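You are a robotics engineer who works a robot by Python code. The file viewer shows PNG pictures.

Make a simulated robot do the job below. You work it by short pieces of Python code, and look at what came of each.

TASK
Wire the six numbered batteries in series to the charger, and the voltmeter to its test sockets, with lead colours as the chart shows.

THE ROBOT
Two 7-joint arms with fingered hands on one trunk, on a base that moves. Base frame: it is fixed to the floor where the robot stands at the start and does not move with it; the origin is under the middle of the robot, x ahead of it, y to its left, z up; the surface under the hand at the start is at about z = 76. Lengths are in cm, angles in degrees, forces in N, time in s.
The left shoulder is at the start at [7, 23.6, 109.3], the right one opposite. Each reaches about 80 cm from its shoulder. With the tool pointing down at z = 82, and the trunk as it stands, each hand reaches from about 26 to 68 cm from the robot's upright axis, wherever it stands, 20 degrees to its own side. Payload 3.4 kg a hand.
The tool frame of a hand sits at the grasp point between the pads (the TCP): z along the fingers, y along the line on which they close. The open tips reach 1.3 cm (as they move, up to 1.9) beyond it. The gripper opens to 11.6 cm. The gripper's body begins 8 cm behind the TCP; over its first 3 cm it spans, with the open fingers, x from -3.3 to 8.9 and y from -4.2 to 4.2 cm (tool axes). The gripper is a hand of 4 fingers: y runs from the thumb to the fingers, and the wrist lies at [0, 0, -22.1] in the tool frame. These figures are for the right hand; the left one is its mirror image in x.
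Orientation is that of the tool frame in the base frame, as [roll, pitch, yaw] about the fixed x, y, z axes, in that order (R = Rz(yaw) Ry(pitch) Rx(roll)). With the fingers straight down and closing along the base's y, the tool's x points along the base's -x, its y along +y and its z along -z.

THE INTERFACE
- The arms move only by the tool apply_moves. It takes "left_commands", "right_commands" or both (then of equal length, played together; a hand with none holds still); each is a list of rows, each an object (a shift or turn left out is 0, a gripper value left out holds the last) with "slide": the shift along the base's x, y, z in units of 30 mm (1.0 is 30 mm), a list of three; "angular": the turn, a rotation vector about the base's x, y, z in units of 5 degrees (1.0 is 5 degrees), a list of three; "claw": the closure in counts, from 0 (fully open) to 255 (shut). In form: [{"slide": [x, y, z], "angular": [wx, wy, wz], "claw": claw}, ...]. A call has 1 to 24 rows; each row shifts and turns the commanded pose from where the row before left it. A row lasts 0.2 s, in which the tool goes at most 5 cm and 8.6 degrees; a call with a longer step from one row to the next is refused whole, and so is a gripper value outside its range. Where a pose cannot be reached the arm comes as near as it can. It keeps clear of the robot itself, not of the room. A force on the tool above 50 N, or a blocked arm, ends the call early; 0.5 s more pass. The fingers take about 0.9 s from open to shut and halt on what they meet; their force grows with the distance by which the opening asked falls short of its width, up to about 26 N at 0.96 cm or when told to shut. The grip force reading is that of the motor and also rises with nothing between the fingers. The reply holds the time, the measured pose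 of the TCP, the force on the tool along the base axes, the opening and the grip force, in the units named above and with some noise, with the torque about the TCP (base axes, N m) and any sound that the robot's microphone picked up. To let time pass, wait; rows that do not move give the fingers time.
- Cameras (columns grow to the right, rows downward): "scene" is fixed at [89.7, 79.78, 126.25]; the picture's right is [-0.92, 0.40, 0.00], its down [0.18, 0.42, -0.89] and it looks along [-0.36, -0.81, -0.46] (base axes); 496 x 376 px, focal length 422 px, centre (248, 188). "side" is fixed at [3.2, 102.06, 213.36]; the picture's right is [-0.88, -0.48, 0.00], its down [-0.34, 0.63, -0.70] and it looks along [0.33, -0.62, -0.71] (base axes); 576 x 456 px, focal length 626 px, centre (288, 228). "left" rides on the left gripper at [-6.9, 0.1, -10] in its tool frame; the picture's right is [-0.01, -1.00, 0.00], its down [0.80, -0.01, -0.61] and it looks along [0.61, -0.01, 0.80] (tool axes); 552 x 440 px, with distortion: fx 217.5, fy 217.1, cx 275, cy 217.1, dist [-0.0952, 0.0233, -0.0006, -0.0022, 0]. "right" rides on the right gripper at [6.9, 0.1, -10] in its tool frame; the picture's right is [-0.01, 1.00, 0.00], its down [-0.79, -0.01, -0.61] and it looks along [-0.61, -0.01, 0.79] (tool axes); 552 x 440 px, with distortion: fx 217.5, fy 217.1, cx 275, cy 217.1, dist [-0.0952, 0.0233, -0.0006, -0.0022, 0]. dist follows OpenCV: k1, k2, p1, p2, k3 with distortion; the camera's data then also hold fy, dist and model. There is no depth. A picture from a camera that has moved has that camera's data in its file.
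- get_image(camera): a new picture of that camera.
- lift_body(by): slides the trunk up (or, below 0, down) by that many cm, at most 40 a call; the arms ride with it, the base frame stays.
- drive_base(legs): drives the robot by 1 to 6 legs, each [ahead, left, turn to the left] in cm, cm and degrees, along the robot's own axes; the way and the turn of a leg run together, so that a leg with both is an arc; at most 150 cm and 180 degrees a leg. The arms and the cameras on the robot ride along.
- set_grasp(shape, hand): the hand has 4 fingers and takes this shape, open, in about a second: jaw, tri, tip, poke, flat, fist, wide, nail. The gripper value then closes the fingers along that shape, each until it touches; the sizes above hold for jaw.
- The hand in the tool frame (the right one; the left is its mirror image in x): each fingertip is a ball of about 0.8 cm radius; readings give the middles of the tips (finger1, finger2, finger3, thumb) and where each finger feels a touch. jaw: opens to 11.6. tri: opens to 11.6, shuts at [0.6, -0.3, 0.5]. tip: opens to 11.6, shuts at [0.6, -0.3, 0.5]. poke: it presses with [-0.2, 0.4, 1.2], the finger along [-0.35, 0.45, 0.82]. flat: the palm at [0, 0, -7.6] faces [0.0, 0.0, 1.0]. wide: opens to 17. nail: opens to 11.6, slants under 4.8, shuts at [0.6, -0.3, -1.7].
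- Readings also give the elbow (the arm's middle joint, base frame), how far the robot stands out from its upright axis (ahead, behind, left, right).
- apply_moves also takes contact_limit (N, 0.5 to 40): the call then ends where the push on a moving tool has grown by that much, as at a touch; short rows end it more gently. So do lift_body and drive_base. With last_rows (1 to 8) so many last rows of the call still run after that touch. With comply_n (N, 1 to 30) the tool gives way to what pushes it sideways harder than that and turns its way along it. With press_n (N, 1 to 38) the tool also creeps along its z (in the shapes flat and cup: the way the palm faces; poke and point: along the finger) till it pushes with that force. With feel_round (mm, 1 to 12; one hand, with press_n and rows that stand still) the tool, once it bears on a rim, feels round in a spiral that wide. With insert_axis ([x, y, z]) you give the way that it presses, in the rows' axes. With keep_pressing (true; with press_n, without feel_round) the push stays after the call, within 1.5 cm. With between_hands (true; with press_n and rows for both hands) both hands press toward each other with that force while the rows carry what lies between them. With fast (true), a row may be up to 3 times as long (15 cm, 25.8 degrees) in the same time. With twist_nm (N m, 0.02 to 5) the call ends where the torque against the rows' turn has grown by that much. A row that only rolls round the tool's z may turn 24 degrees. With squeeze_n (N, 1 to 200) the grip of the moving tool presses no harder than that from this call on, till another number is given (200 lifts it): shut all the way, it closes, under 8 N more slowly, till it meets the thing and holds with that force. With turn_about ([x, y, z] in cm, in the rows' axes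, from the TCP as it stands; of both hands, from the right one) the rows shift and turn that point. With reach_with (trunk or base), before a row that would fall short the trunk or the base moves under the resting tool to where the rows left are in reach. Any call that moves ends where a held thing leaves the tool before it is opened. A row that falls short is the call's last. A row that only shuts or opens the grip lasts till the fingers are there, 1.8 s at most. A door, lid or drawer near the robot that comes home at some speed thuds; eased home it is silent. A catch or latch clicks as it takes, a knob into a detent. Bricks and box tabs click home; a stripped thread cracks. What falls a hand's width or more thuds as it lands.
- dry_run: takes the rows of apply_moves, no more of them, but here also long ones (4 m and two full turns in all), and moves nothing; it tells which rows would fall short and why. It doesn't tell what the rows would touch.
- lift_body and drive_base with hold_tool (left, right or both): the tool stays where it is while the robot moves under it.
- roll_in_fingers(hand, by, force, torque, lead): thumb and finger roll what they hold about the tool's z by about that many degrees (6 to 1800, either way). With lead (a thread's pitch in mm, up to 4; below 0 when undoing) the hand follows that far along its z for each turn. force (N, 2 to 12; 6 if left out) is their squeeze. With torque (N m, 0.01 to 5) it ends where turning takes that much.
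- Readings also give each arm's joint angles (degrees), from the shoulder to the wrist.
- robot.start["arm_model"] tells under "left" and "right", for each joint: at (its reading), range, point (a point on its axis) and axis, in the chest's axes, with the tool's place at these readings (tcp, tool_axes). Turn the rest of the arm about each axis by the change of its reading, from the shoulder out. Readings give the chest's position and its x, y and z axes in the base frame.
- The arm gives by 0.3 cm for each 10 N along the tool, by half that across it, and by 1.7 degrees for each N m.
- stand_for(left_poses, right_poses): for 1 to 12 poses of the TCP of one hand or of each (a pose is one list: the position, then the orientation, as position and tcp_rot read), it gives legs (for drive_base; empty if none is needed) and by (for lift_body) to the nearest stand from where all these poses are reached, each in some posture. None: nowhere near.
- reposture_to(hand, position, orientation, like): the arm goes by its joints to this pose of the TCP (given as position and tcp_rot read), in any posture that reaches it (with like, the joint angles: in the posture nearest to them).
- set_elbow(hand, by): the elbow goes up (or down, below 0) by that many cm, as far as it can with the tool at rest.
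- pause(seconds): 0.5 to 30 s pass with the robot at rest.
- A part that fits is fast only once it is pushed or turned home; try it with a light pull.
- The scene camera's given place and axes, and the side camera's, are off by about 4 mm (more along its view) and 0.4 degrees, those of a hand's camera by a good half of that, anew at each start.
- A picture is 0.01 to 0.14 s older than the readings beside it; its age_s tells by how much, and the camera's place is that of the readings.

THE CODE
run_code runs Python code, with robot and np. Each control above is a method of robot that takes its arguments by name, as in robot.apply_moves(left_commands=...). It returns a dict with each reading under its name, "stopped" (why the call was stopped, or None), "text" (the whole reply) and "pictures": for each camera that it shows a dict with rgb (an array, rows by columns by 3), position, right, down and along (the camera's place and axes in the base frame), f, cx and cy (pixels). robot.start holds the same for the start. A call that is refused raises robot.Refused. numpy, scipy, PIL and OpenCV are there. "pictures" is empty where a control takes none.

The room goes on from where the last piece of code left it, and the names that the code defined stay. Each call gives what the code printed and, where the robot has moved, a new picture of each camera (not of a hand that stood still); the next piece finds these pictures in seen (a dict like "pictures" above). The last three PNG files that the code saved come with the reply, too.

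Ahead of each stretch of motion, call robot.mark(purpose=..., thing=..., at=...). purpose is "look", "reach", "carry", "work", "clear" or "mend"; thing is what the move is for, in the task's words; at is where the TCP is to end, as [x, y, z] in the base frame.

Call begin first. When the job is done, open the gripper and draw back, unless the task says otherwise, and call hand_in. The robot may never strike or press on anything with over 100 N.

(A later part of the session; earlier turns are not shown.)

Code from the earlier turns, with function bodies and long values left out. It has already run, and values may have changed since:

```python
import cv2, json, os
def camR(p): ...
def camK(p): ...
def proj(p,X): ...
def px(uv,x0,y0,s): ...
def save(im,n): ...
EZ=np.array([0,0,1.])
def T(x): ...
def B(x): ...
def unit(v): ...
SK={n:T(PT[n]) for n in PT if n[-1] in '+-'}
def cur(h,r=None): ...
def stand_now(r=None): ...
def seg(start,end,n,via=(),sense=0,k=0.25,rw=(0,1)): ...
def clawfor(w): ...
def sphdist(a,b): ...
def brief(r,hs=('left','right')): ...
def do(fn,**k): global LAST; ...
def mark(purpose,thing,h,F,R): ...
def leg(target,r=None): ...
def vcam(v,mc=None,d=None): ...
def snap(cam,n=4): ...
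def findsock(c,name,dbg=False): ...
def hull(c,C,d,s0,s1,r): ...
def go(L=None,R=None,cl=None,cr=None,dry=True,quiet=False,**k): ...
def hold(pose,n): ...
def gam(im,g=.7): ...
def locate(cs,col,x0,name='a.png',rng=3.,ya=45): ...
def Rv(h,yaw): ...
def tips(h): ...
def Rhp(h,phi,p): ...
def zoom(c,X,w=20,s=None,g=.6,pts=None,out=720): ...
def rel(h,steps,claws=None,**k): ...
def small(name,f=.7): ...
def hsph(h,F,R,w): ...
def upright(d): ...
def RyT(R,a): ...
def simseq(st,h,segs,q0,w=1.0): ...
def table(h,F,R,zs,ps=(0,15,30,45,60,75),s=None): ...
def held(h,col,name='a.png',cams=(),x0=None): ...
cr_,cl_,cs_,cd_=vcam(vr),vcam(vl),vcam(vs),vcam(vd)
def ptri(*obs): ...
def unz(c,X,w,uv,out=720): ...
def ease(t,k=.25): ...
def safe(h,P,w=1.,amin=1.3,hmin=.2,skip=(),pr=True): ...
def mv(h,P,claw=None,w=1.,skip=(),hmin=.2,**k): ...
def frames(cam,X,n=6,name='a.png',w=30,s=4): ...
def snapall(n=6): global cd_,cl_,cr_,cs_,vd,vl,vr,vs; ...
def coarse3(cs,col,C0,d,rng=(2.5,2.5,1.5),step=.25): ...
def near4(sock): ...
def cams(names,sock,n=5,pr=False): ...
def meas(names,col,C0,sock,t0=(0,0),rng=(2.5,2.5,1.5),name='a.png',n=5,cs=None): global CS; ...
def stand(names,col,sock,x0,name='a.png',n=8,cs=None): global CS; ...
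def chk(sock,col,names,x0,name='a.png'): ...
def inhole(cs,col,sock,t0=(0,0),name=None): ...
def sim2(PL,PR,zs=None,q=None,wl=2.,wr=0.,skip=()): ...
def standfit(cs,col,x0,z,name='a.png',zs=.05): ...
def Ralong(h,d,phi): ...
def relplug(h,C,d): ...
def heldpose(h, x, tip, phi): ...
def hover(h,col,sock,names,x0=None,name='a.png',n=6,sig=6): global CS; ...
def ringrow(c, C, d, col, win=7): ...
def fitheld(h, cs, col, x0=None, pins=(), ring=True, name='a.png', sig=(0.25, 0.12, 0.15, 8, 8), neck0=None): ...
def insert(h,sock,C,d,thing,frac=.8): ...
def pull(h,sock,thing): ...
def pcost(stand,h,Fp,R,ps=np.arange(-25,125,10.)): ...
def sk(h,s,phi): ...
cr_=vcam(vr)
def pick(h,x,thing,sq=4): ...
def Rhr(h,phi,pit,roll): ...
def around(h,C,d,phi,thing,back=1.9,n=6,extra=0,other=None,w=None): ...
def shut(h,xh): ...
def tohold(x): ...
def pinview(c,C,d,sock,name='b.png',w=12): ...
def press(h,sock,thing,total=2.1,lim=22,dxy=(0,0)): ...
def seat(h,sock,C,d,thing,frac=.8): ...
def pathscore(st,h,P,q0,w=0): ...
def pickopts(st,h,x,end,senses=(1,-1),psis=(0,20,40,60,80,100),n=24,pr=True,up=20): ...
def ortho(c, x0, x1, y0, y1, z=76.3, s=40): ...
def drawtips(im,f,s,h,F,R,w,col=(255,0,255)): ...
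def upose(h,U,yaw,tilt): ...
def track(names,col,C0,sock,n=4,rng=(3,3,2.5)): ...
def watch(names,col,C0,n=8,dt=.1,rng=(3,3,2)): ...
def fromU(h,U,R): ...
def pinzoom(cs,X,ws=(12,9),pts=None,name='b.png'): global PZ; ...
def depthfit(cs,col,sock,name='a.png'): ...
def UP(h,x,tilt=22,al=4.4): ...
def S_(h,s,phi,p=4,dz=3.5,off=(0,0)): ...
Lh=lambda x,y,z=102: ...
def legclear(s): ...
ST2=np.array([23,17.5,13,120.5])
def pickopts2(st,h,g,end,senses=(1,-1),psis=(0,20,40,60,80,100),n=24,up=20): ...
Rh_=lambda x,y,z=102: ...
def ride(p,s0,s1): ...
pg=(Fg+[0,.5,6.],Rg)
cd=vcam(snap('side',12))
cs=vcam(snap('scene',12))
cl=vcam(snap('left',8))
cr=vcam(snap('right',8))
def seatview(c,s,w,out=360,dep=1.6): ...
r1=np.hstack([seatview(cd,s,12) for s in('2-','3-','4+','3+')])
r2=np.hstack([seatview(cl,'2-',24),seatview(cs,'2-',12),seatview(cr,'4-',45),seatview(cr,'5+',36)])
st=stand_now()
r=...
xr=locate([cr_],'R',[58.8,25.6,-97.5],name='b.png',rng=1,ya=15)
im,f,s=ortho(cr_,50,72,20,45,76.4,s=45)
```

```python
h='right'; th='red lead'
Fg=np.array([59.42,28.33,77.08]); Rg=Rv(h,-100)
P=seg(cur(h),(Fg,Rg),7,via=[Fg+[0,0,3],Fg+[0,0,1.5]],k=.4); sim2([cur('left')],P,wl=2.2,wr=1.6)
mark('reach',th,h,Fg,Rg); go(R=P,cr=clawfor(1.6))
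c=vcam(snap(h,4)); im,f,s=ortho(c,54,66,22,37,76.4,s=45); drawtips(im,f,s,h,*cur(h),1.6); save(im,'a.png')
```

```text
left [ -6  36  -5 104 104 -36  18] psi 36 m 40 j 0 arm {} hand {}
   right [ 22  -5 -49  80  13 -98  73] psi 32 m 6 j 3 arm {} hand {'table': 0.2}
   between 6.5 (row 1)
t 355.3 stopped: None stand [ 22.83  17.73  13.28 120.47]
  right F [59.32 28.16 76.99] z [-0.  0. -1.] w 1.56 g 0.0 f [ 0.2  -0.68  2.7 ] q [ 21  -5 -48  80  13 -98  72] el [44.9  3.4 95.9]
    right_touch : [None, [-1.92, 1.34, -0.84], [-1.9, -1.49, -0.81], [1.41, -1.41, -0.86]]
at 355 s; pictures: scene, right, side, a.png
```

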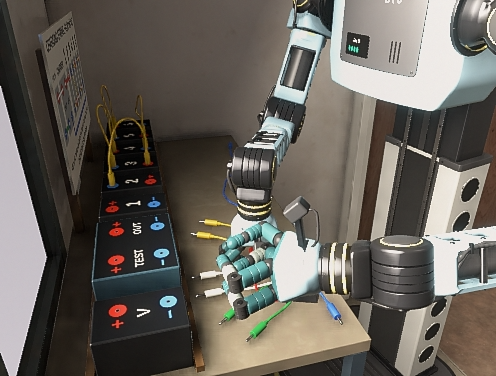

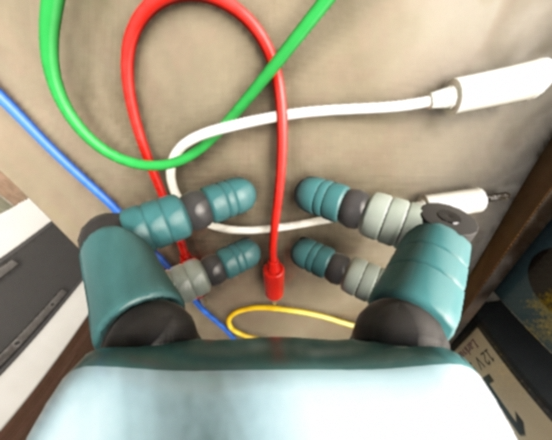

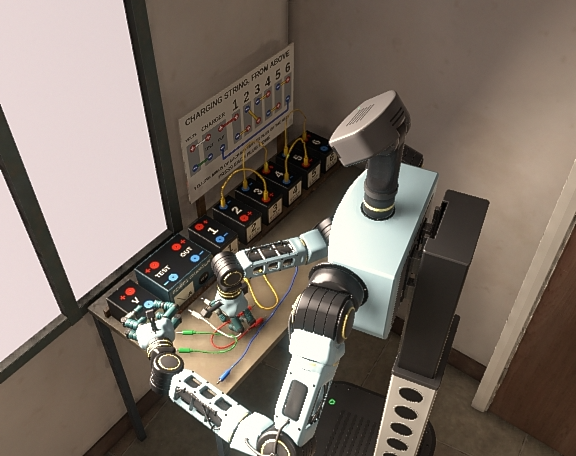

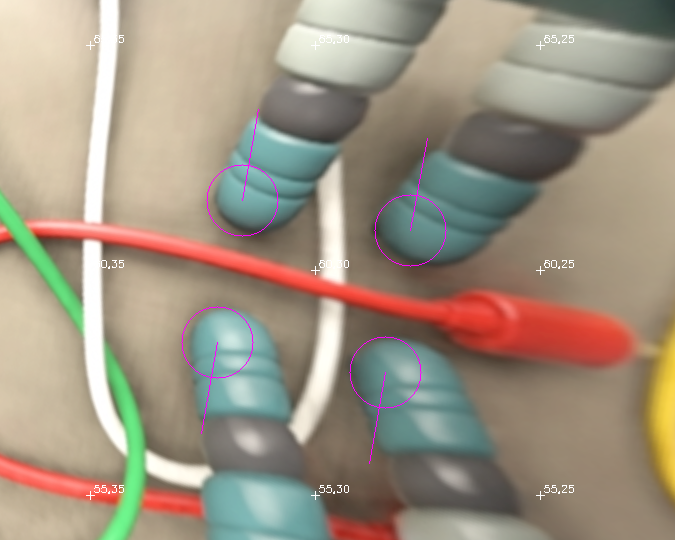

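```python
h='right'
r=do('apply_moves',**{h+'_commands':[{},{'claw':255},{'claw':255},{},{}]},press_n=4.,squeeze_n=200); brief(r,[h]); tips(h)
F,R=cur(h); mark('carry',th,h,F+[0,1,5],R)
rel(h,[[0,0,.5],[0,0,.9],[0,.2,1.3],[0,.4,1.3],[0,.4,1.]]); tips(h)
snapall(4); save(cv2.resize(gam(cr_['rgb'],.8),None,fx=1.6,fy=1.6,interpolation=cv2.INTER_CUBIC),'b.png')
save(np.hstack([zoom(cd_,[59,33,79],45,g=.75)[0],zoom(cl_,[59,33,79],90,g=.75)[0]]),'c.png')
```

```text
t 357.6 stopped: None stand [ 22.83  17.73  13.28 120.47]
  right F [59.44 28.45 76.84] z [-0.  0. -1.] w 0.01 g 26.1 f [-0.13  0.14  3.18] q [ 21  -5 -48  80  13 -98  72] el [44.9  3.4 95.9]
    right_touch : [None, [-2.04, 0.39, -1.3], [-1.89, -0.41, -1.02], None]
   tips [[1.87, 0.79, -1.8], [-1.9, 0.84, -1.74], [-1.84, -0.65, -1.77], [1.91, -0.65, -1.79]] touch [None, [-2.04, 0.39, -1.3], [-1.89, -0.41, -1.02], None]
t 359.1 stopped: None stand [ 22.86  17.74  13.27 120.47]
  right F [59.37 29.3  81.65] z [-0.  0. -1.] w 0.01 g 12.1 f [ 0.01 -0.1   0.  ] q [  23   -7  -47   85   13 -106   73] el [45.8  4.5 96.5]
    right_touch : [None, [-2.39, 0.3, -1.69], None, None]
   tips [[1.88, 0.81, -1.68], [-1.97, 0.76, -1.74], [-1.91, -0.8, -1.74], [1.95, -0.77, -1.66]] touch [None, [-2.39, 0.3, -1.69], None, None]
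at 360 s; pictures: scene, right, side, b.png, c.png
```

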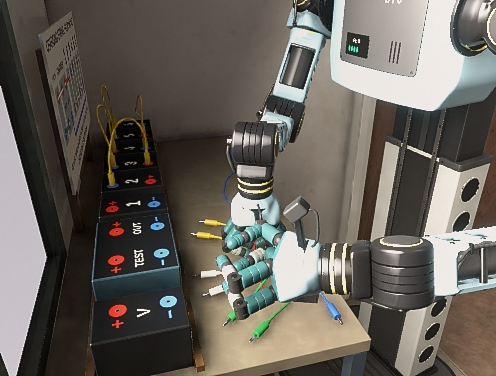

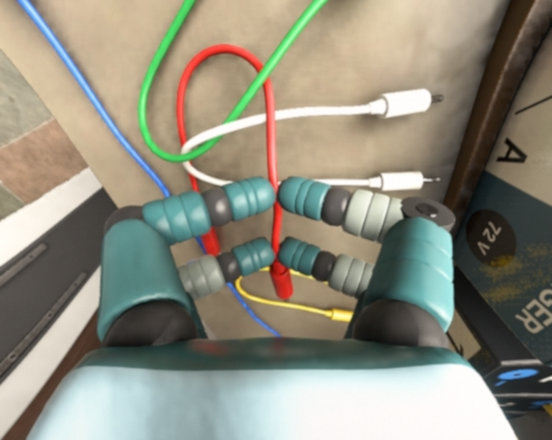

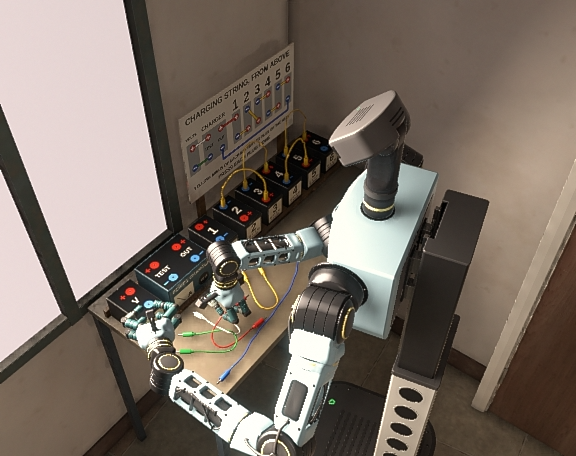

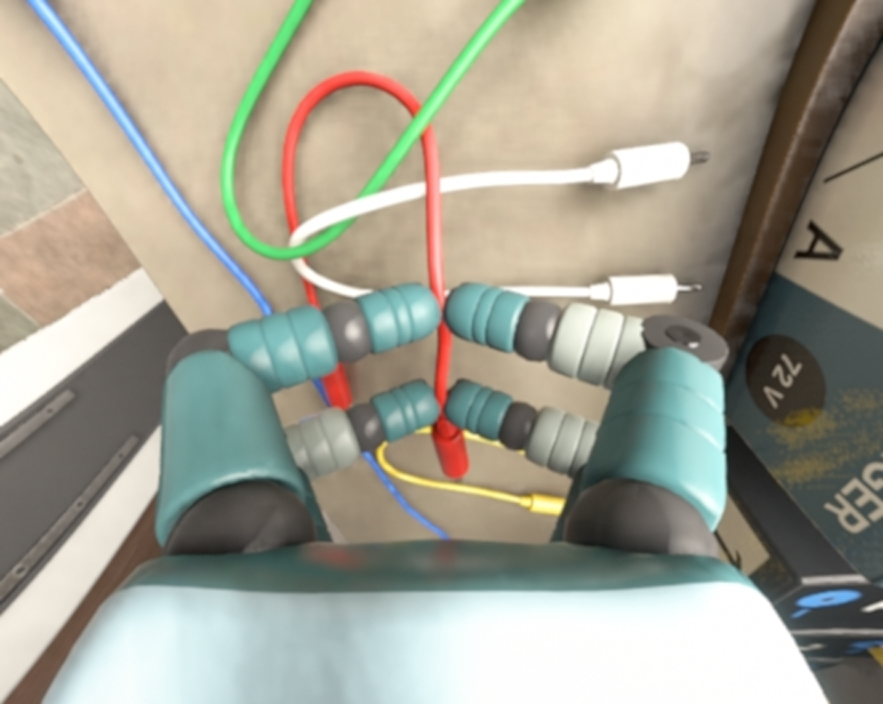

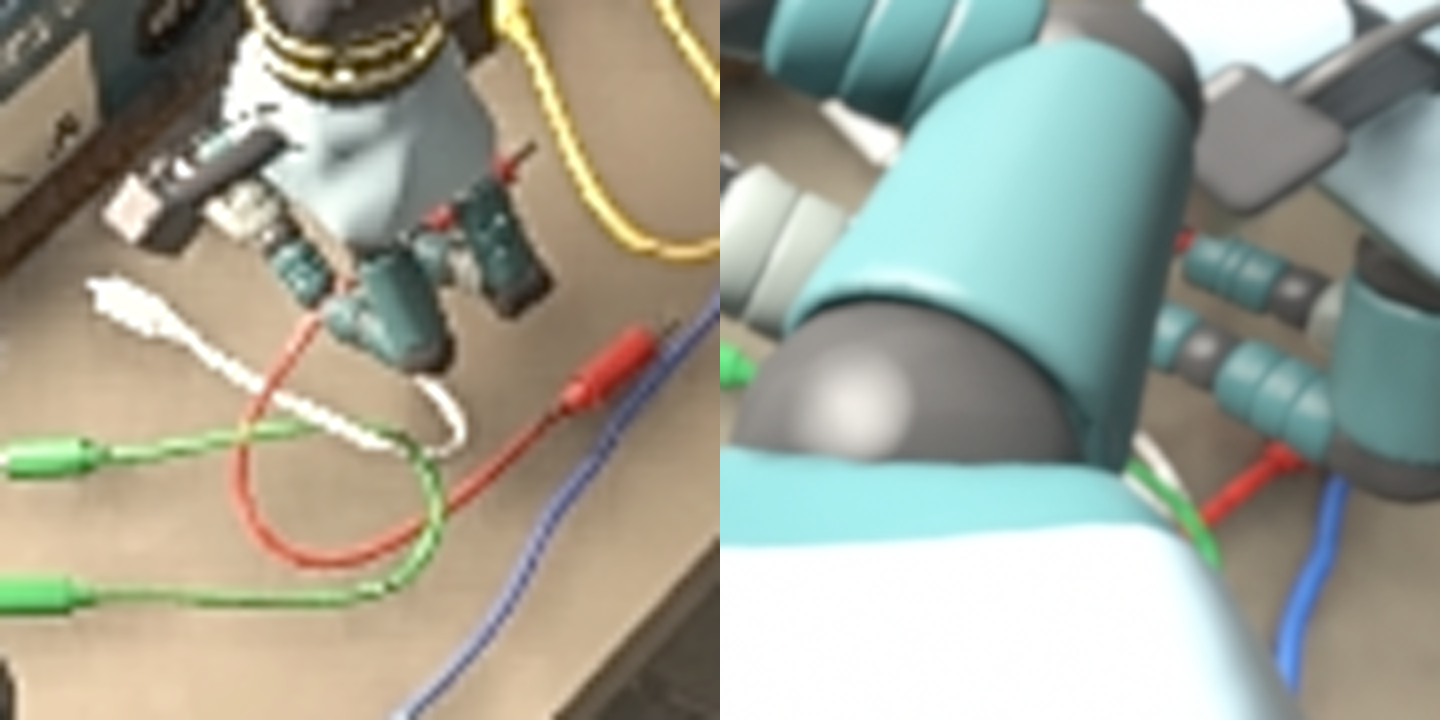

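```python
h='right'; F,R=cur(h)
p1=(np.array([63,32.5,95.]),Rhr(h,64,45,4))
P=seg((F,R),p1,14,via=[F+[.5,2,8]],k=.3); sim2([cur('left')],P,wl=2.2,wr=0); assert sim2.worst>1
mark('carry',th,h,*p1); go(R=P); tips(h)
snapall(3); save(cv2.resize(gam(cr_['rgb'],.8),None,fx=1.6,fy=1.6,interpolation=cv2.INTER_CUBIC),'b.png')
save(np.hstack([zoom(cd_,[60,36,83],60,g=.75)[0],zoom(cl_,[60,36,83],120,g=.75)[0]]),'c.png')
```

```text
left [ -6  36  -5 104 104 -36  18] psi 36 m 40 j 0 arm {} hand {}
   right [ 11  -1 -38 119  10 -83  81] psi 21 m 9 j 4 arm {} hand {}
   between 4.9 (row 1)
t 362.6 stopped: None stand [ 22.84  17.71  13.27 120.51]
  right F [62.95 32.41 94.97] z [ 0.35  0.61 -0.71] w 0.01 g 11.8 f [-0.44 -0.47 -0.3 ] q [ 12   0 -39 119  11 -84  82] el [42.   0.  93.9]
    right_touch : [None, [-2.35, 0.27, -1.71], None, None]
   tips [[1.88, 0.81, -1.68], [-1.97, 0.76, -1.74], [-1.91, -0.8, -1.74], [1.95, -0.77, -1.66]] touch [None, [-2.35, 0.27, -1.71], None, None]
at 363 s; pictures: scene, right, side, b.png, c.png
```

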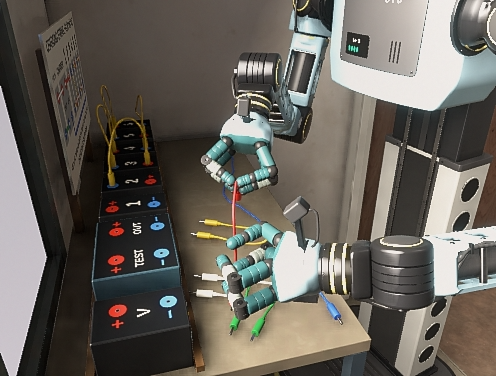

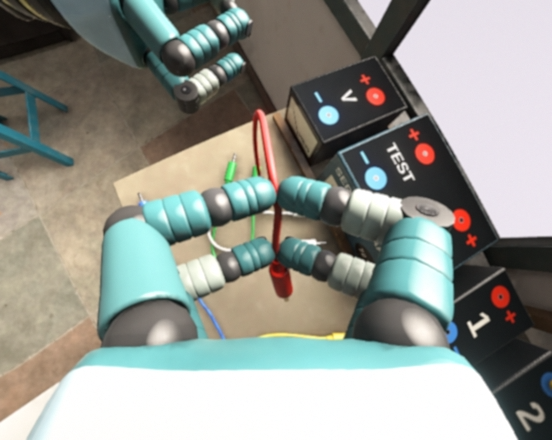

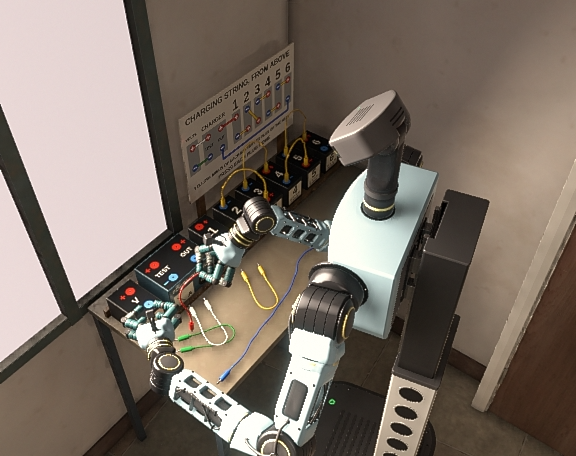

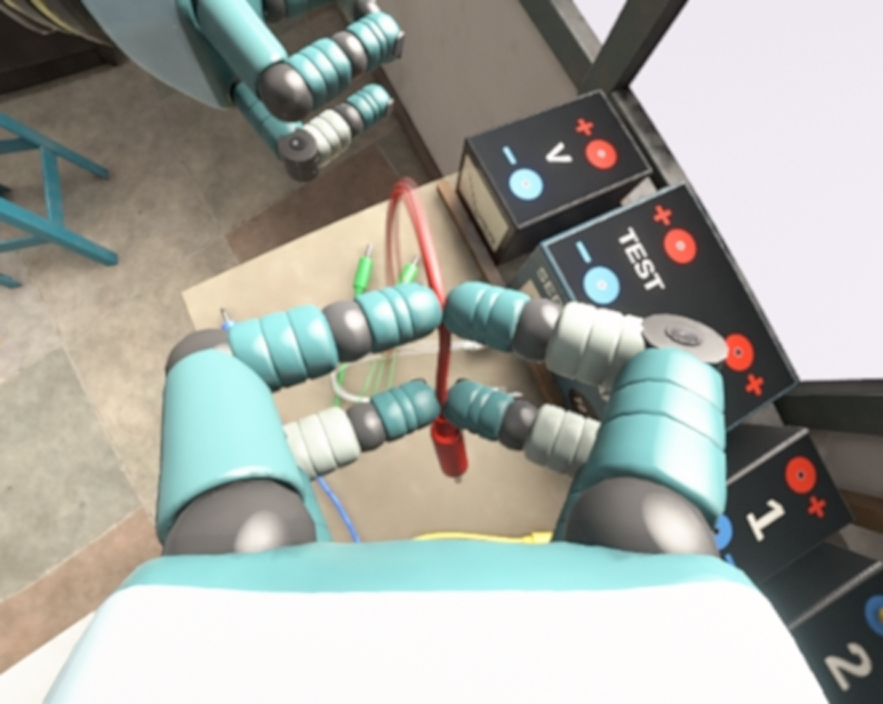

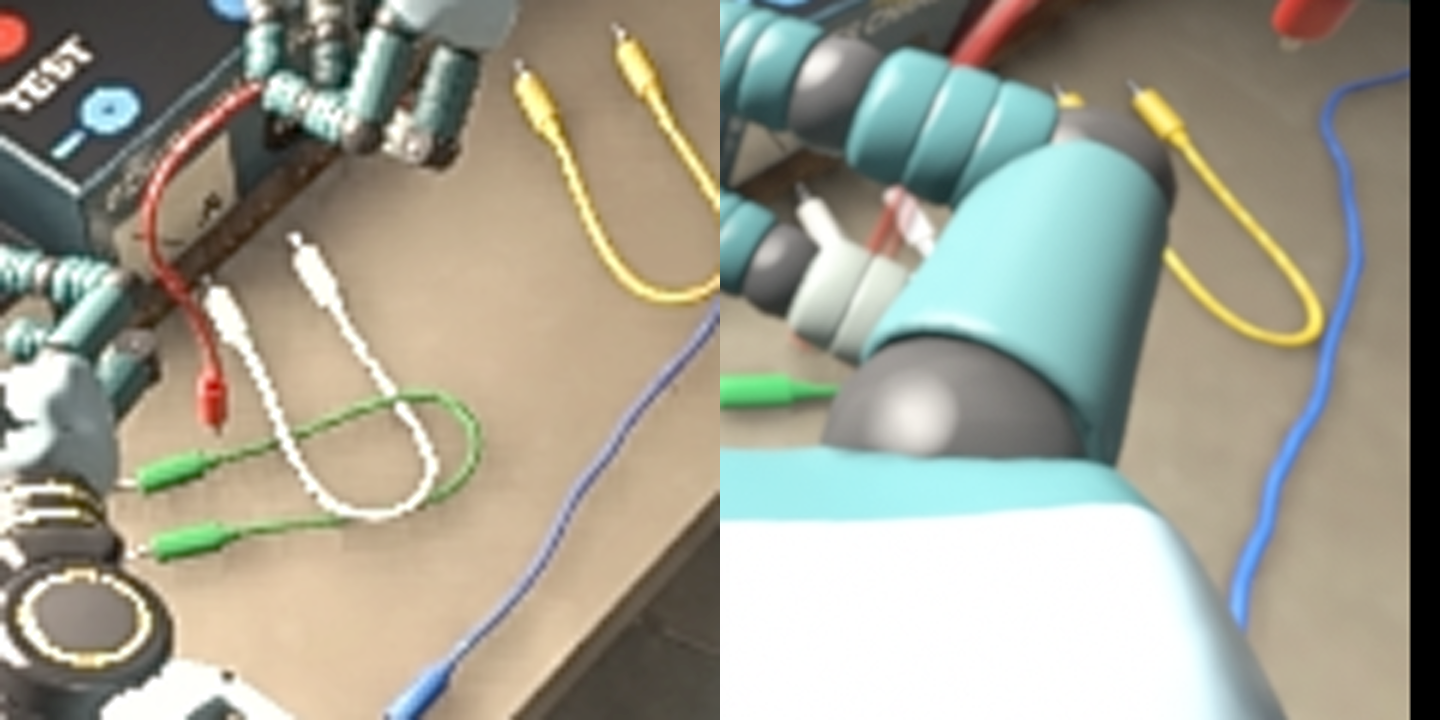

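```python
F,R=cur('right')
pR=(np.array([78.3,19.3,103.5]),Rhr('right',52,22,10)); pL=(np.array([76.8,31.3,92.6]),Rhp('left',-48,8))
PR=seg((F,R),pR,17,via=[F+[1,-3,11]],k=.5)
PL=hold(cur('left'),7)+seg(cur('left'),pL,13,via=[np.array([70,39,92.8])],k=.4)
qL,qR=sim2(PL,PR,wl=2.2,wr=0); assert sim2.worst>1
PR2=PR+[PR[-1]]*3
print([round(float(sphdist(hsph('left',*l,2.2),np.array([np.r_[r[0]+[2.8,6.2,z],.65] for z in(-14,-12,-9,-6)]))),1) for l,r in zip(PL,PR2)])
print([np.round(p[0][[0,2]]).tolist() for p in PR])
mark('carry',th,'right',*pR); go(L=PL,R=PR); tips('right')
o=watch(['left','scene'],'R',[81,25.5,91],n=5,dt=.15,rng=(4,4,3))
```

```text
left [ 20  17 -28  86  92 -39  21] psi 31 m 39 j 3 arm {} hand {}
   right [ 13  12 -10 121  34 -64  66] psi 16 m 14 j 3 arm {} hand {}
   between 8.4 (row 0)
[6.5, 6.5, 6.6, 6.9, 7.4, 7.9, 9.0, 10.4, 11.9, 12.9, 13.3, 13.2, 12.6, 11.7, 10.4, 8.9, 7.5, 6.4, 5.6, 5.4]
[[63.0, 95.0], [63.0, 96.0], [63.0, 96.0], [63.0, 97.0], [64.0, 98.0], [64.0, 100.0], [65.0, 101.0], [66.0, 102.0], [68.0, 103.0], [70.0, 104.0], [72.0, 104.0], [74.0, 104.0], [75.0, 104.0], [77.0, 104.0], [78.0, 104.0], [78.0, 104.0], [78.0, 104.0]]
t 368.3 stopped: None stand [ 22.86  17.65  13.27 120.41]
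  left F [77.05 31.22 92.54] z [ 0.67 -0.73 -0.14] w 2.2 g 0.1 f [-0.4  -0.06  1.  ] q [ 20  18 -29  87  92 -38  22] el [33.5 51.7 96.6]
  right F [ 78.35  19.39 103.5 ] z [ 0.63  0.69 -0.36] w 0.01 g 11.3 f [-0.15 -0.33 -0.1 ] q [ 13  11 -10 122  33 -64  67] el [44.4 -6.3 94.6]
    right_touch : [None, [-2.38, 0.29, -1.55], None, None]
   tips [[1.88, 0.81, -1.68], [-1.97, 0.76, -1.74], [-1.91, -0.8, -1.74], [1.95, -0.77, -1.66]] touch [None, [-2.38, 0.29, -1.55], None, None]
   [82.5 27.2 88. ] 1.13
   [82.5 27.2 88. ] 1.14
   [82.5 27.2 88. ] 1.15
   [82.5 27.2 88. ] 1.14
   [82.5 27.2 88. ] 1.14
mid [82.5  27.25 88.  ] amp [0. 0. 0.]
at 368 s; pictures: scene, right, left, side
```

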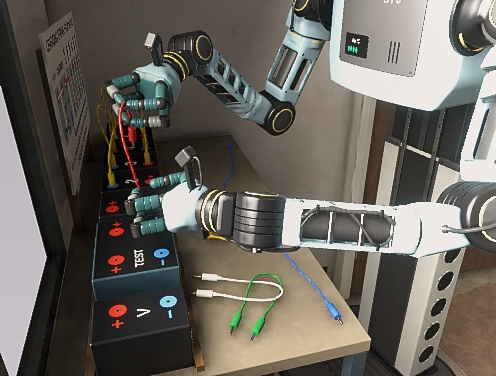

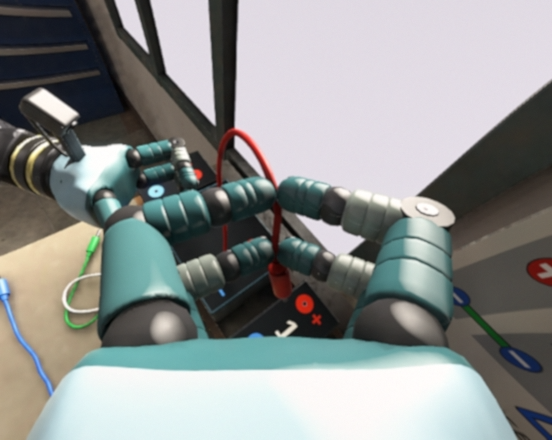

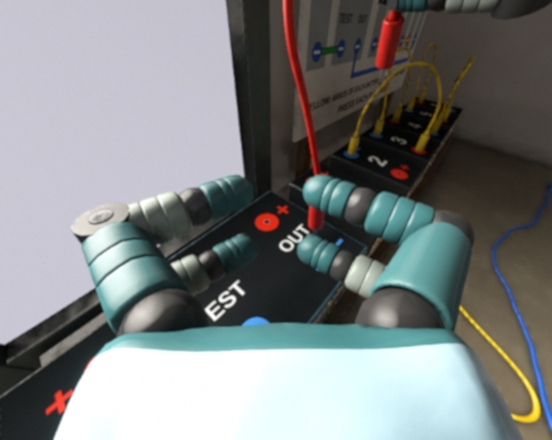

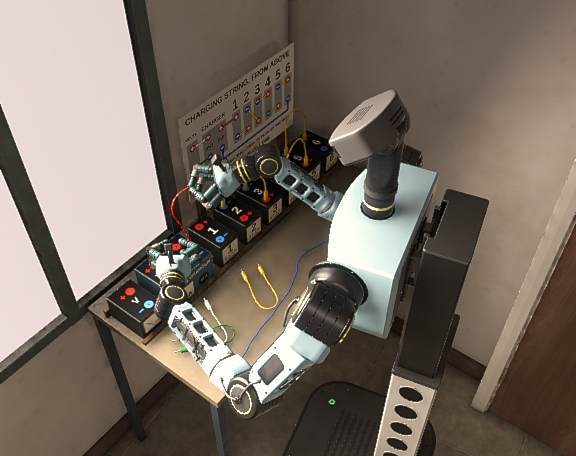

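```python
snapall(3)
X=[79,24.5,90]
Z=[zoom(cl_,X,45,g=.7,out=540),zoom(cs_,X,30,g=.7,out=540),zoom(cd_,X,30,g=.7,out=540)]; print([z[1] for z in Z])
save(np.hstack([z[0] for z in Z]),'a.png')
```

```text
[(267, 163, 6), (109, 175, 9), (159, 211, 9)]
at 368 s; pictures: a.png
```

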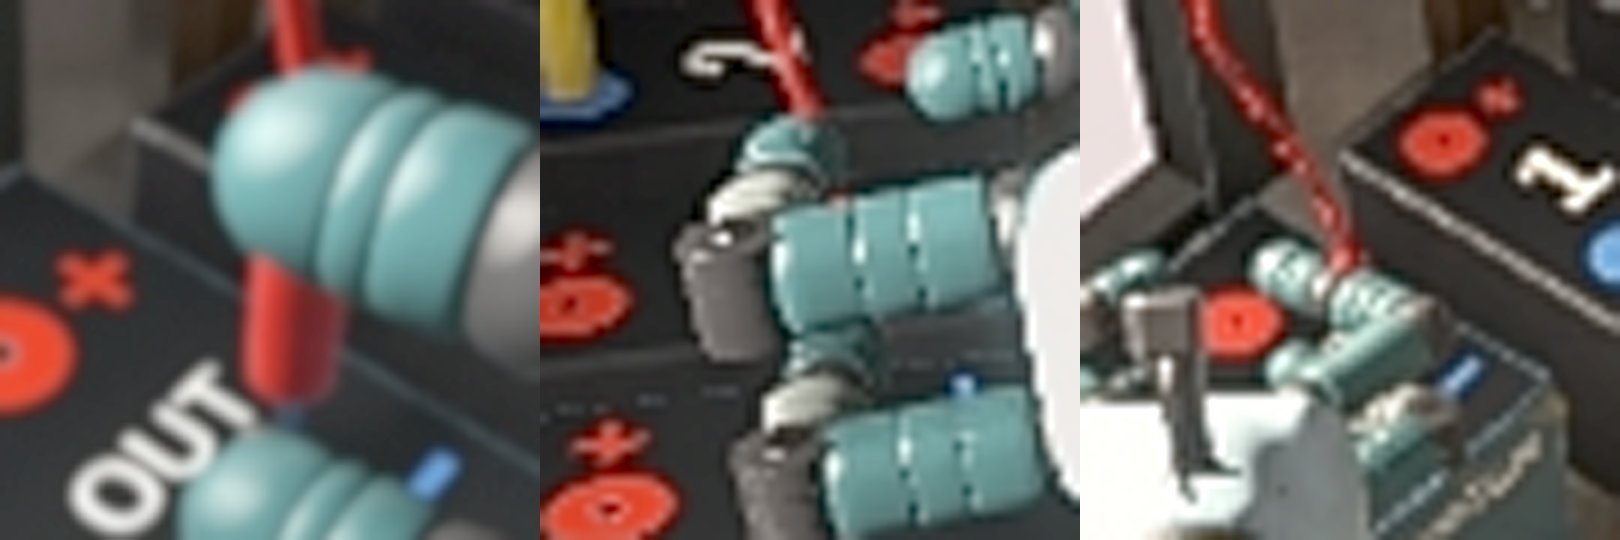

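```python
def ray(c,uv):
    K,D=camK(c); p=cv2.undistortPoints(np.array([[uv]],float),K,np.array(D,float))[0,0]; return T(c['position']),unit(T(camR(c).T@np.r_[p,1]))
def polydist(uv,poly):
    poly=np.array(poly,float); a,b=poly[:-1],poly[1:]; t=np.clip(((uv-a)*(b-a)).sum(1)/((b-a)**2).sum(1),0,1); return np.linalg.norm(a+t[:,None]*(b-a)-uv,axis=1).min()
def oncurve(c,uv,others,rng=(5,40)):
    o,dv=ray(c,uv); ts=np.arange(*rng,.02); e=[sum(polydist(proj(k,B(o+t*dv))[0],poly)**2 for k,poly in others) for t in ts]; i=np.argmin(e); return o+ts[i]*dv,np.sqrt(e[i])
ps=[px((u-540,v),*Z[1][1]) for u,v in((765,0),(785,55),(808,110),(835,200))]; pd=[px((u-1080,v),*Z[2][1]) for u,v in((1195,0),(1230,80),(1290,155),(1335,230),(1347,268))]
for uv in((287,5),(296,60)): print(oncurve(cl_,px(uv,*Z[0][1]),[(cs_,ps),(cd_,pd)]))
o,dv=ray(cl_,px((290,375),*Z[0][1])); print([np.round(o+dv*(z-o[2])/dv[2],2) for z in(88,88.5,89,89.5,90)])
```

```text
(array([78.77, 25.62, 94.87]), np.float64(0.46554515252247886))
(array([78.63, 25.5 , 94.17]), np.float64(0.4121990418399374))
[array([78.55, 24.27, 88.  ]), array([78.33, 24.7 , 88.5 ]), array([78.12, 25.13, 89.  ]), array([77.91, 25.55, 89.5 ]), array([77.7 , 25.98, 90.  ])]
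at 368 s; pictures: none, as the robot has not moved
```

```python
F,R=cur('right')
F1=F+[3.3,.3,-.8]; F2=F+[3.3,.3,-2.1]
P=seg((F,R),(F1,R),7,k=.5)+seg((F1,R),(F2,R),4,k=.4)
sim2([cur('left')],P,wl=2.2,wr=0); assert sim2.worst>1
mark('carry',th,'right',F2,R); go(R=P)
snapall(4); X=[81.3,25.7,89]
Z=[zoom(cl_,X,45,g=.7,out=540),zoom(cs_,X,30,g=.7,out=540),zoom(cd_,X,30,g=.7,out=540)]; print([z[1] for z in Z])
save(np.hstack([z[0] for z in Z]),'a.png')
```

```text
left [ 20  17 -29  86  93 -38  21] psi 32 m 40 j 1 arm {} hand {}
   right [ 16  11 -10 112  36 -59  62] psi 15 m 23 j 2 arm {} hand {}
   between 7.9 (row 10)
t 370.8 stopped: None stand [ 22.87  17.65  13.28 120.41]
  right F [ 81.73  19.86 101.68] z [ 0.63  0.69 -0.36] w 0.01 g 12.4 f [ 0.52  0.58 -0.5 ] q [ 16  11 -10 113  35 -59  63] el [45.8 -6.1 95. ]
    right_touch : [None, [-2.43, 0.29, -1.55], None, None]
[(237, 166, 6), (96, 185, 9), (150, 212, 9)]
at 371 s; pictures: scene, right, side, a.png
```

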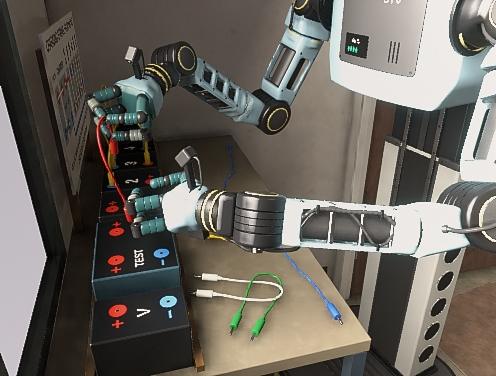

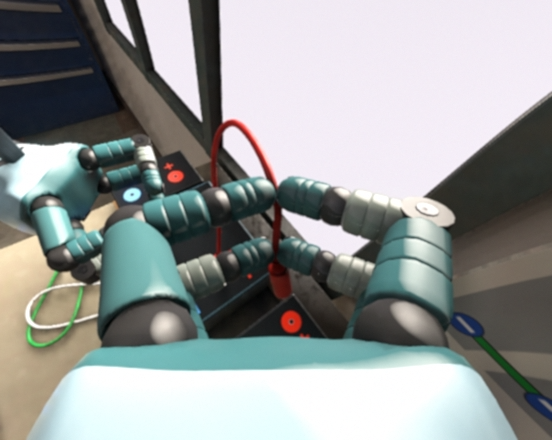

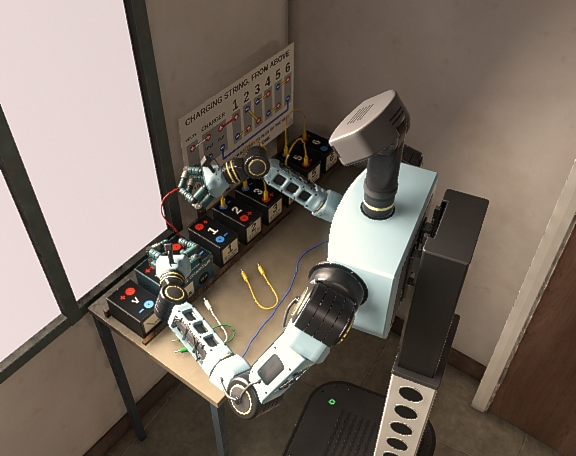

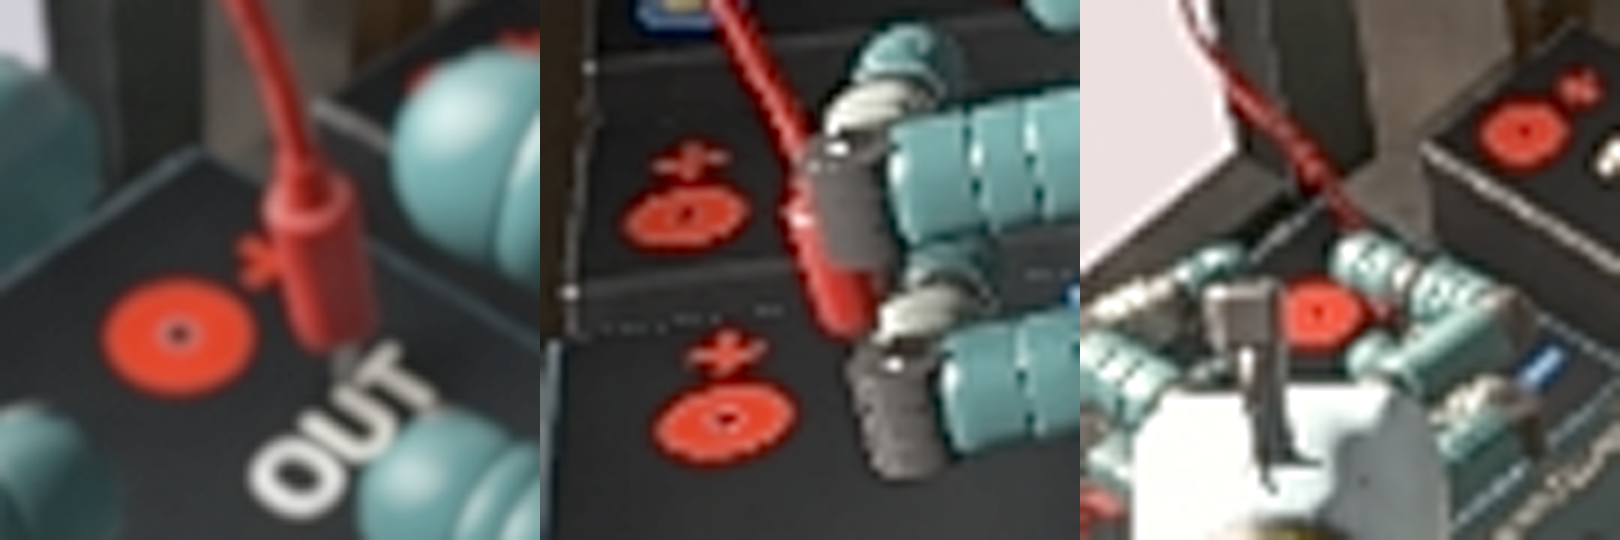

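```python
o,dv=ray(cl_,px((343,385),*Z[0][1])); t0=o+dv*(86.03-o[2])/dv[2]; print(t0)
CS=[cams(['left'],'O+',5)[0],cs_]
C,d=standfit(CS,'R',[t0[0],t0[1],-12,-5],86.03,zs=.3); print(C,d,C+3*d)
```

```text
[80.59 24.57 86.03]
fit [80.61 24.48 85.92 -6.78 -9.44] bias -0.10 n [65, 29] rms 0.19 
[80.96 24.97 88.86] [-0.12 -0.16 -0.98] [80.61 24.48 85.92]
at 371 s; pictures: a.png
```

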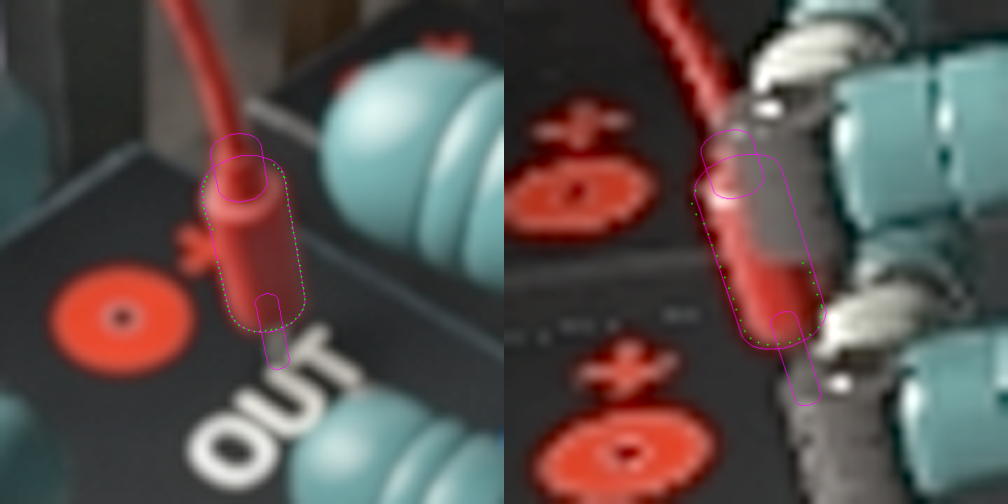

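```python
xh=around('left',C,d,-48,th,n=7,extra=0)
CS=cams(['left','scene'],'O+',4)
xh,C,d=fitheld('left',CS[:1],'R',xh,sig=(.15,.3,.3,4,4)); print(C+3*d,d)
```

```text
left [ 24  -1 -22  63 106 -41   3] psi 17 m 22 j 6 arm {} hand {'charger': 1.7}
   right [ 16  11 -10 112  35 -59  62] psi 15 m 32 j 1 arm {} hand {}
   between 4.5 (row 6)
t 373.3 stopped: None stand [ 22.9   17.62  13.27 120.41]
  left F [80.96 25.25 90.99] z [ 0.67 -0.74  0.04] w 2.2 g 0.1 f [-0.56 -0.28  0.6 ] q [ 24   0 -23  66 106 -40   4] el [37.1 44.4 96.5]
    right_touch : [None, [-2.33, 0.3, -1.56], None, None]
axis in hand y 0.23 z 0.12 along 2.14 d [1. 0. 0.]
held [ 2.21  0.25  0.07 -0.94  1.47 -0.05] n [86] rms 0.26 ring 10.1
[80.59 24.37 85.86] [-0.12 -0.19 -0.97]
at 373 s; pictures: scene, left, side, a.png
```

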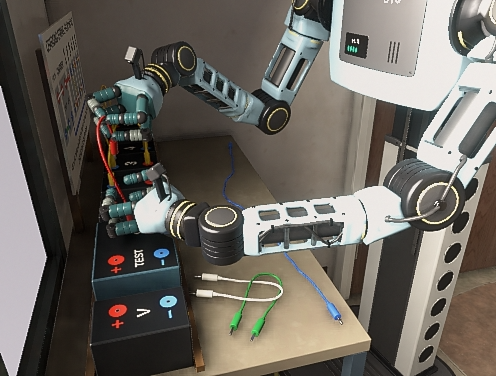

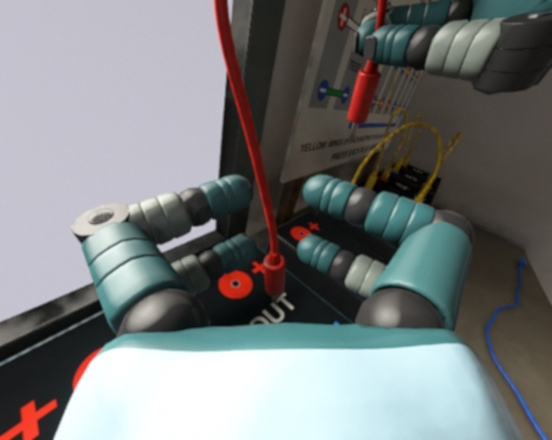

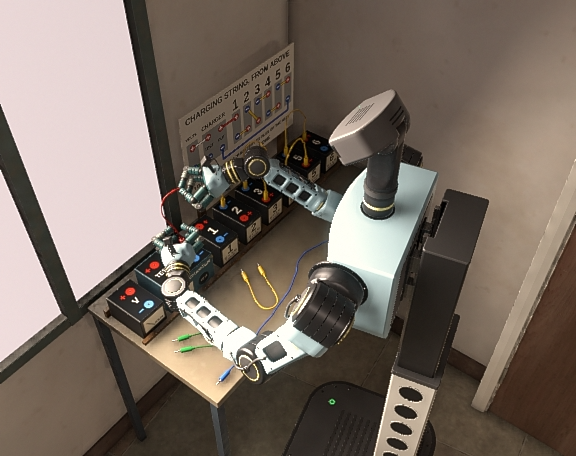

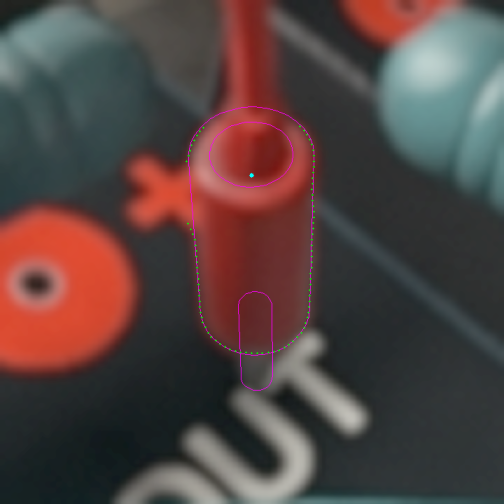

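```python
xh[:3]=[2.15,.24,.06]
ok=shut('left',xh); print(ok)
CS=cams(['left','scene'],'O+',4)
xh,C,d=fitheld('left',CS[:1],'R',[2.25,0,.08,0,1]); print(C+3*d,d)
Fp,Rp=heldpose('left',tohold(xh),SK['O+']+[0,0,.8],-48); Rp_=Rp; print(Fp,Rp[:,2])
F,R=cur('left'); PL=seg((F,R),(Fp,Rp),8,via=[F+[0,0,1.3]],k=.5)
Fr,Rr=cur('right'); pR=(np.array([83.5,16.0,96.]),Rhr('right',45,12,0)); PR=seg((Fr,Rr),pR,8,via=[np.array([83,16,101.])],k=.5)
sim2(PL,PR,wl=0,wr=0)
```

```text
t 375.2 stopped: None stand [ 22.88  17.62  13.28 120.41]
  left F [81.27 25.59 91.19] z [ 0.67 -0.74  0.04] w 0.0 g 11.8 f [0.06 0.31 0.63] q [ 24   0 -23  65 106 -41   4] el [37.7 44.  96.4]
    left_touch : [None, [2.02, 0.33, -1.85], [1.98, -0.17, -1.82], None]
    right_touch : [None, [-2.41, 0.26, -1.57], None, None]
   tips [[-1.92, 0.86, -1.83], [1.83, 0.81, -1.73], [1.9, -0.77, -1.64], [-1.9, -0.57, -1.71]] touch [None, [2.02, 0.33, -1.85], [1.98, -0.17, -1.82], None]
True
held [ 2.24  0.1   0.05 -3.18  0.08 -0.08] n [69] rms 0.21 ring 5.8
[80.54 24.59 86.1 ] [-0.16 -0.2  -0.97]
[83.22 25.66 92.07] [ 0.67 -0.74 -0.  ]
   left [ 29  -1 -23  61 102 -41  -6] psi 18 m 21 j 2 arm {} hand {'charger': 1.9}
   right [  7  10  -3 105  51 -41  52] psi 10 m 32 j 4 arm {} hand {}
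   between 4.3 (row 7)
at 375 s; pictures: scene, left, side, a.png
```

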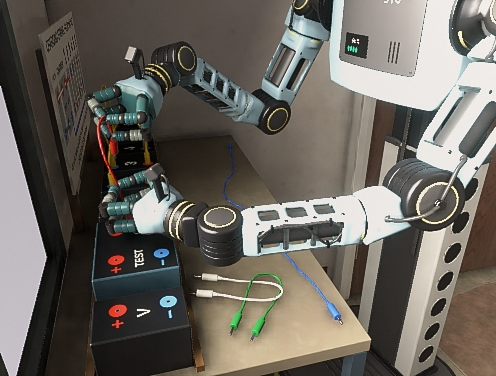

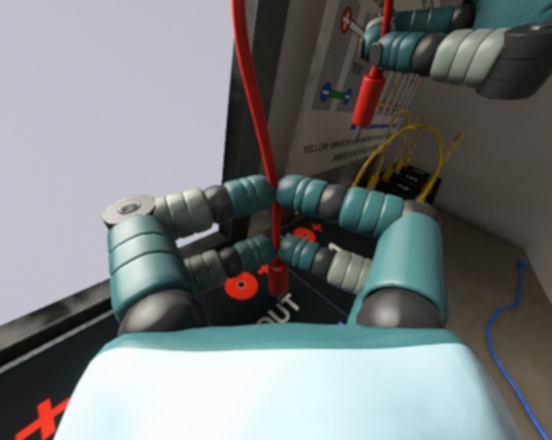

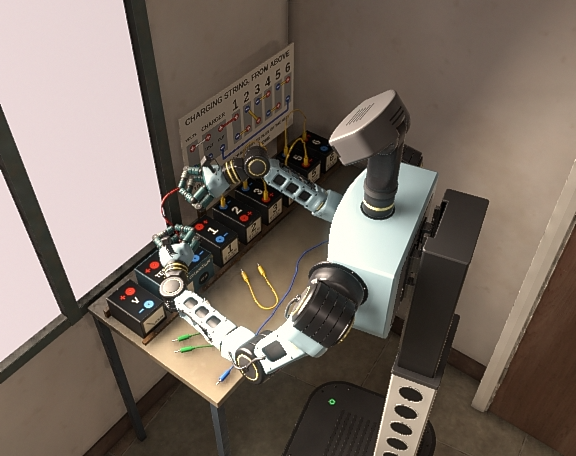

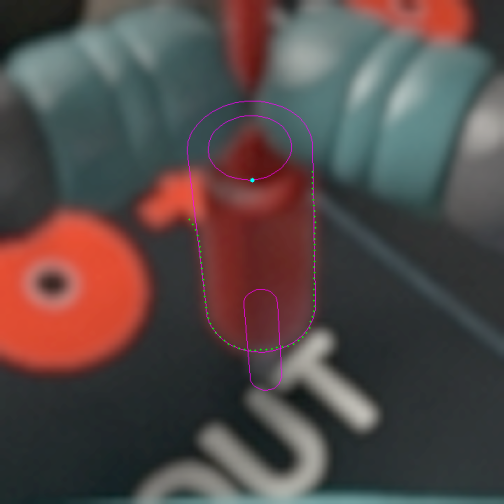

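```python
x2=xh.copy(); x2[3]=-1.5; x2[1]=.05; x2[4]=2.5
Fp,Rp=heldpose('left',tohold(x2),SK['O+']+[-1.45,-1.2,.8],-48)
PL=seg((F,R),(Fp,Rp),8,via=[F+[0,0,1.3]],k=.5)
pR=(np.array([83.5,15.8,96.5]),Rhr('right',45,12,0)); PR=seg((Fr,Rr),pR,8,via=[np.array([83,16,101.])],k=.5)
sim2(PL,PR,wl=0,wr=0); assert sim2.worst>1
mark('carry','red plug to OUT+','left',Fp,Rp); go(L=PL,R=PR); tips('left'); tips('right')
CS=cams(['left','right','scene'],'O+',5,pr=True)
xh,C,d=fitheld('left',CS[:1],'R',x2); print(C+3*d-SK['O+'],d)
save(np.hstack([zoom(c,C+d,w,g=.6,pts=[C+1.4*d,C+3*d,SK['O+']])[0] for c,w in zip(CS[1:],(36,18))]),'b.png')
```

```text
left [ 27   2 -28  67  98 -37   3] psi 23 m 23 j 2 arm {} hand {'charger': 1.9}
   right [  7  10  -3 105  51 -42  52] psi 10 m 32 j 4 arm {} hand {}
   between 3.6 (row 7)
t 377.4 stopped: None stand [ 22.88  17.6   13.27 120.41]
  left F [81.77 24.68 91.98] z [ 0.67 -0.74 -0.04] w 0.0 g 12.5 f [ 0.84 -0.89 -1.2 ] q [ 26   2 -28  69  97 -37   4] el [38.2 44.8 96.8]
  right F [83.42 15.5  96.22] z [ 0.69  0.7  -0.21] w 0.01 g 11.6 f [-0.45 -0.37  0.1 ] q [  6  11  -3 106  52 -42  52] el [41.9 -7.5 94.1]
    left_touch : [None, [2.0, 0.36, -1.75], [1.99, -0.31, -1.81], None]
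    right_touch : [None, [-2.45, 0.33, -1.74], None, None]
   tips [[-1.87, 0.92, -1.72], [1.91, 0.84, -1.7], [1.9, -0.77, -1.64], [-1.87, -0.72, -1.75]] touch [None, [2.0, 0.36, -1.75], [1.99, -0.31, -1.81], None]
   tips [[1.88, 0.81, -1.68], [-1.97, 0.76, -1.74], [-1.91, -0.8, -1.74], [1.95, -0.77, -1.66]] touch [None, [-2.45, 0.33, -1.74], None, None]
  local shifts [[-0.41, 1.52], [-0.3, 0.5]]
  local shifts [[0.96, 0.53], [0.81, 1.28]]
held [ 2.18  0.02  0.04 -3.1   2.5  -0.05] n [79] rms 0.21 ring 3.5
[-1.62 -1.14  0.77] [-0.02 -0.02 -1.  ]
at 377 s; pictures: scene, right, left, side, a.png, b.png
```

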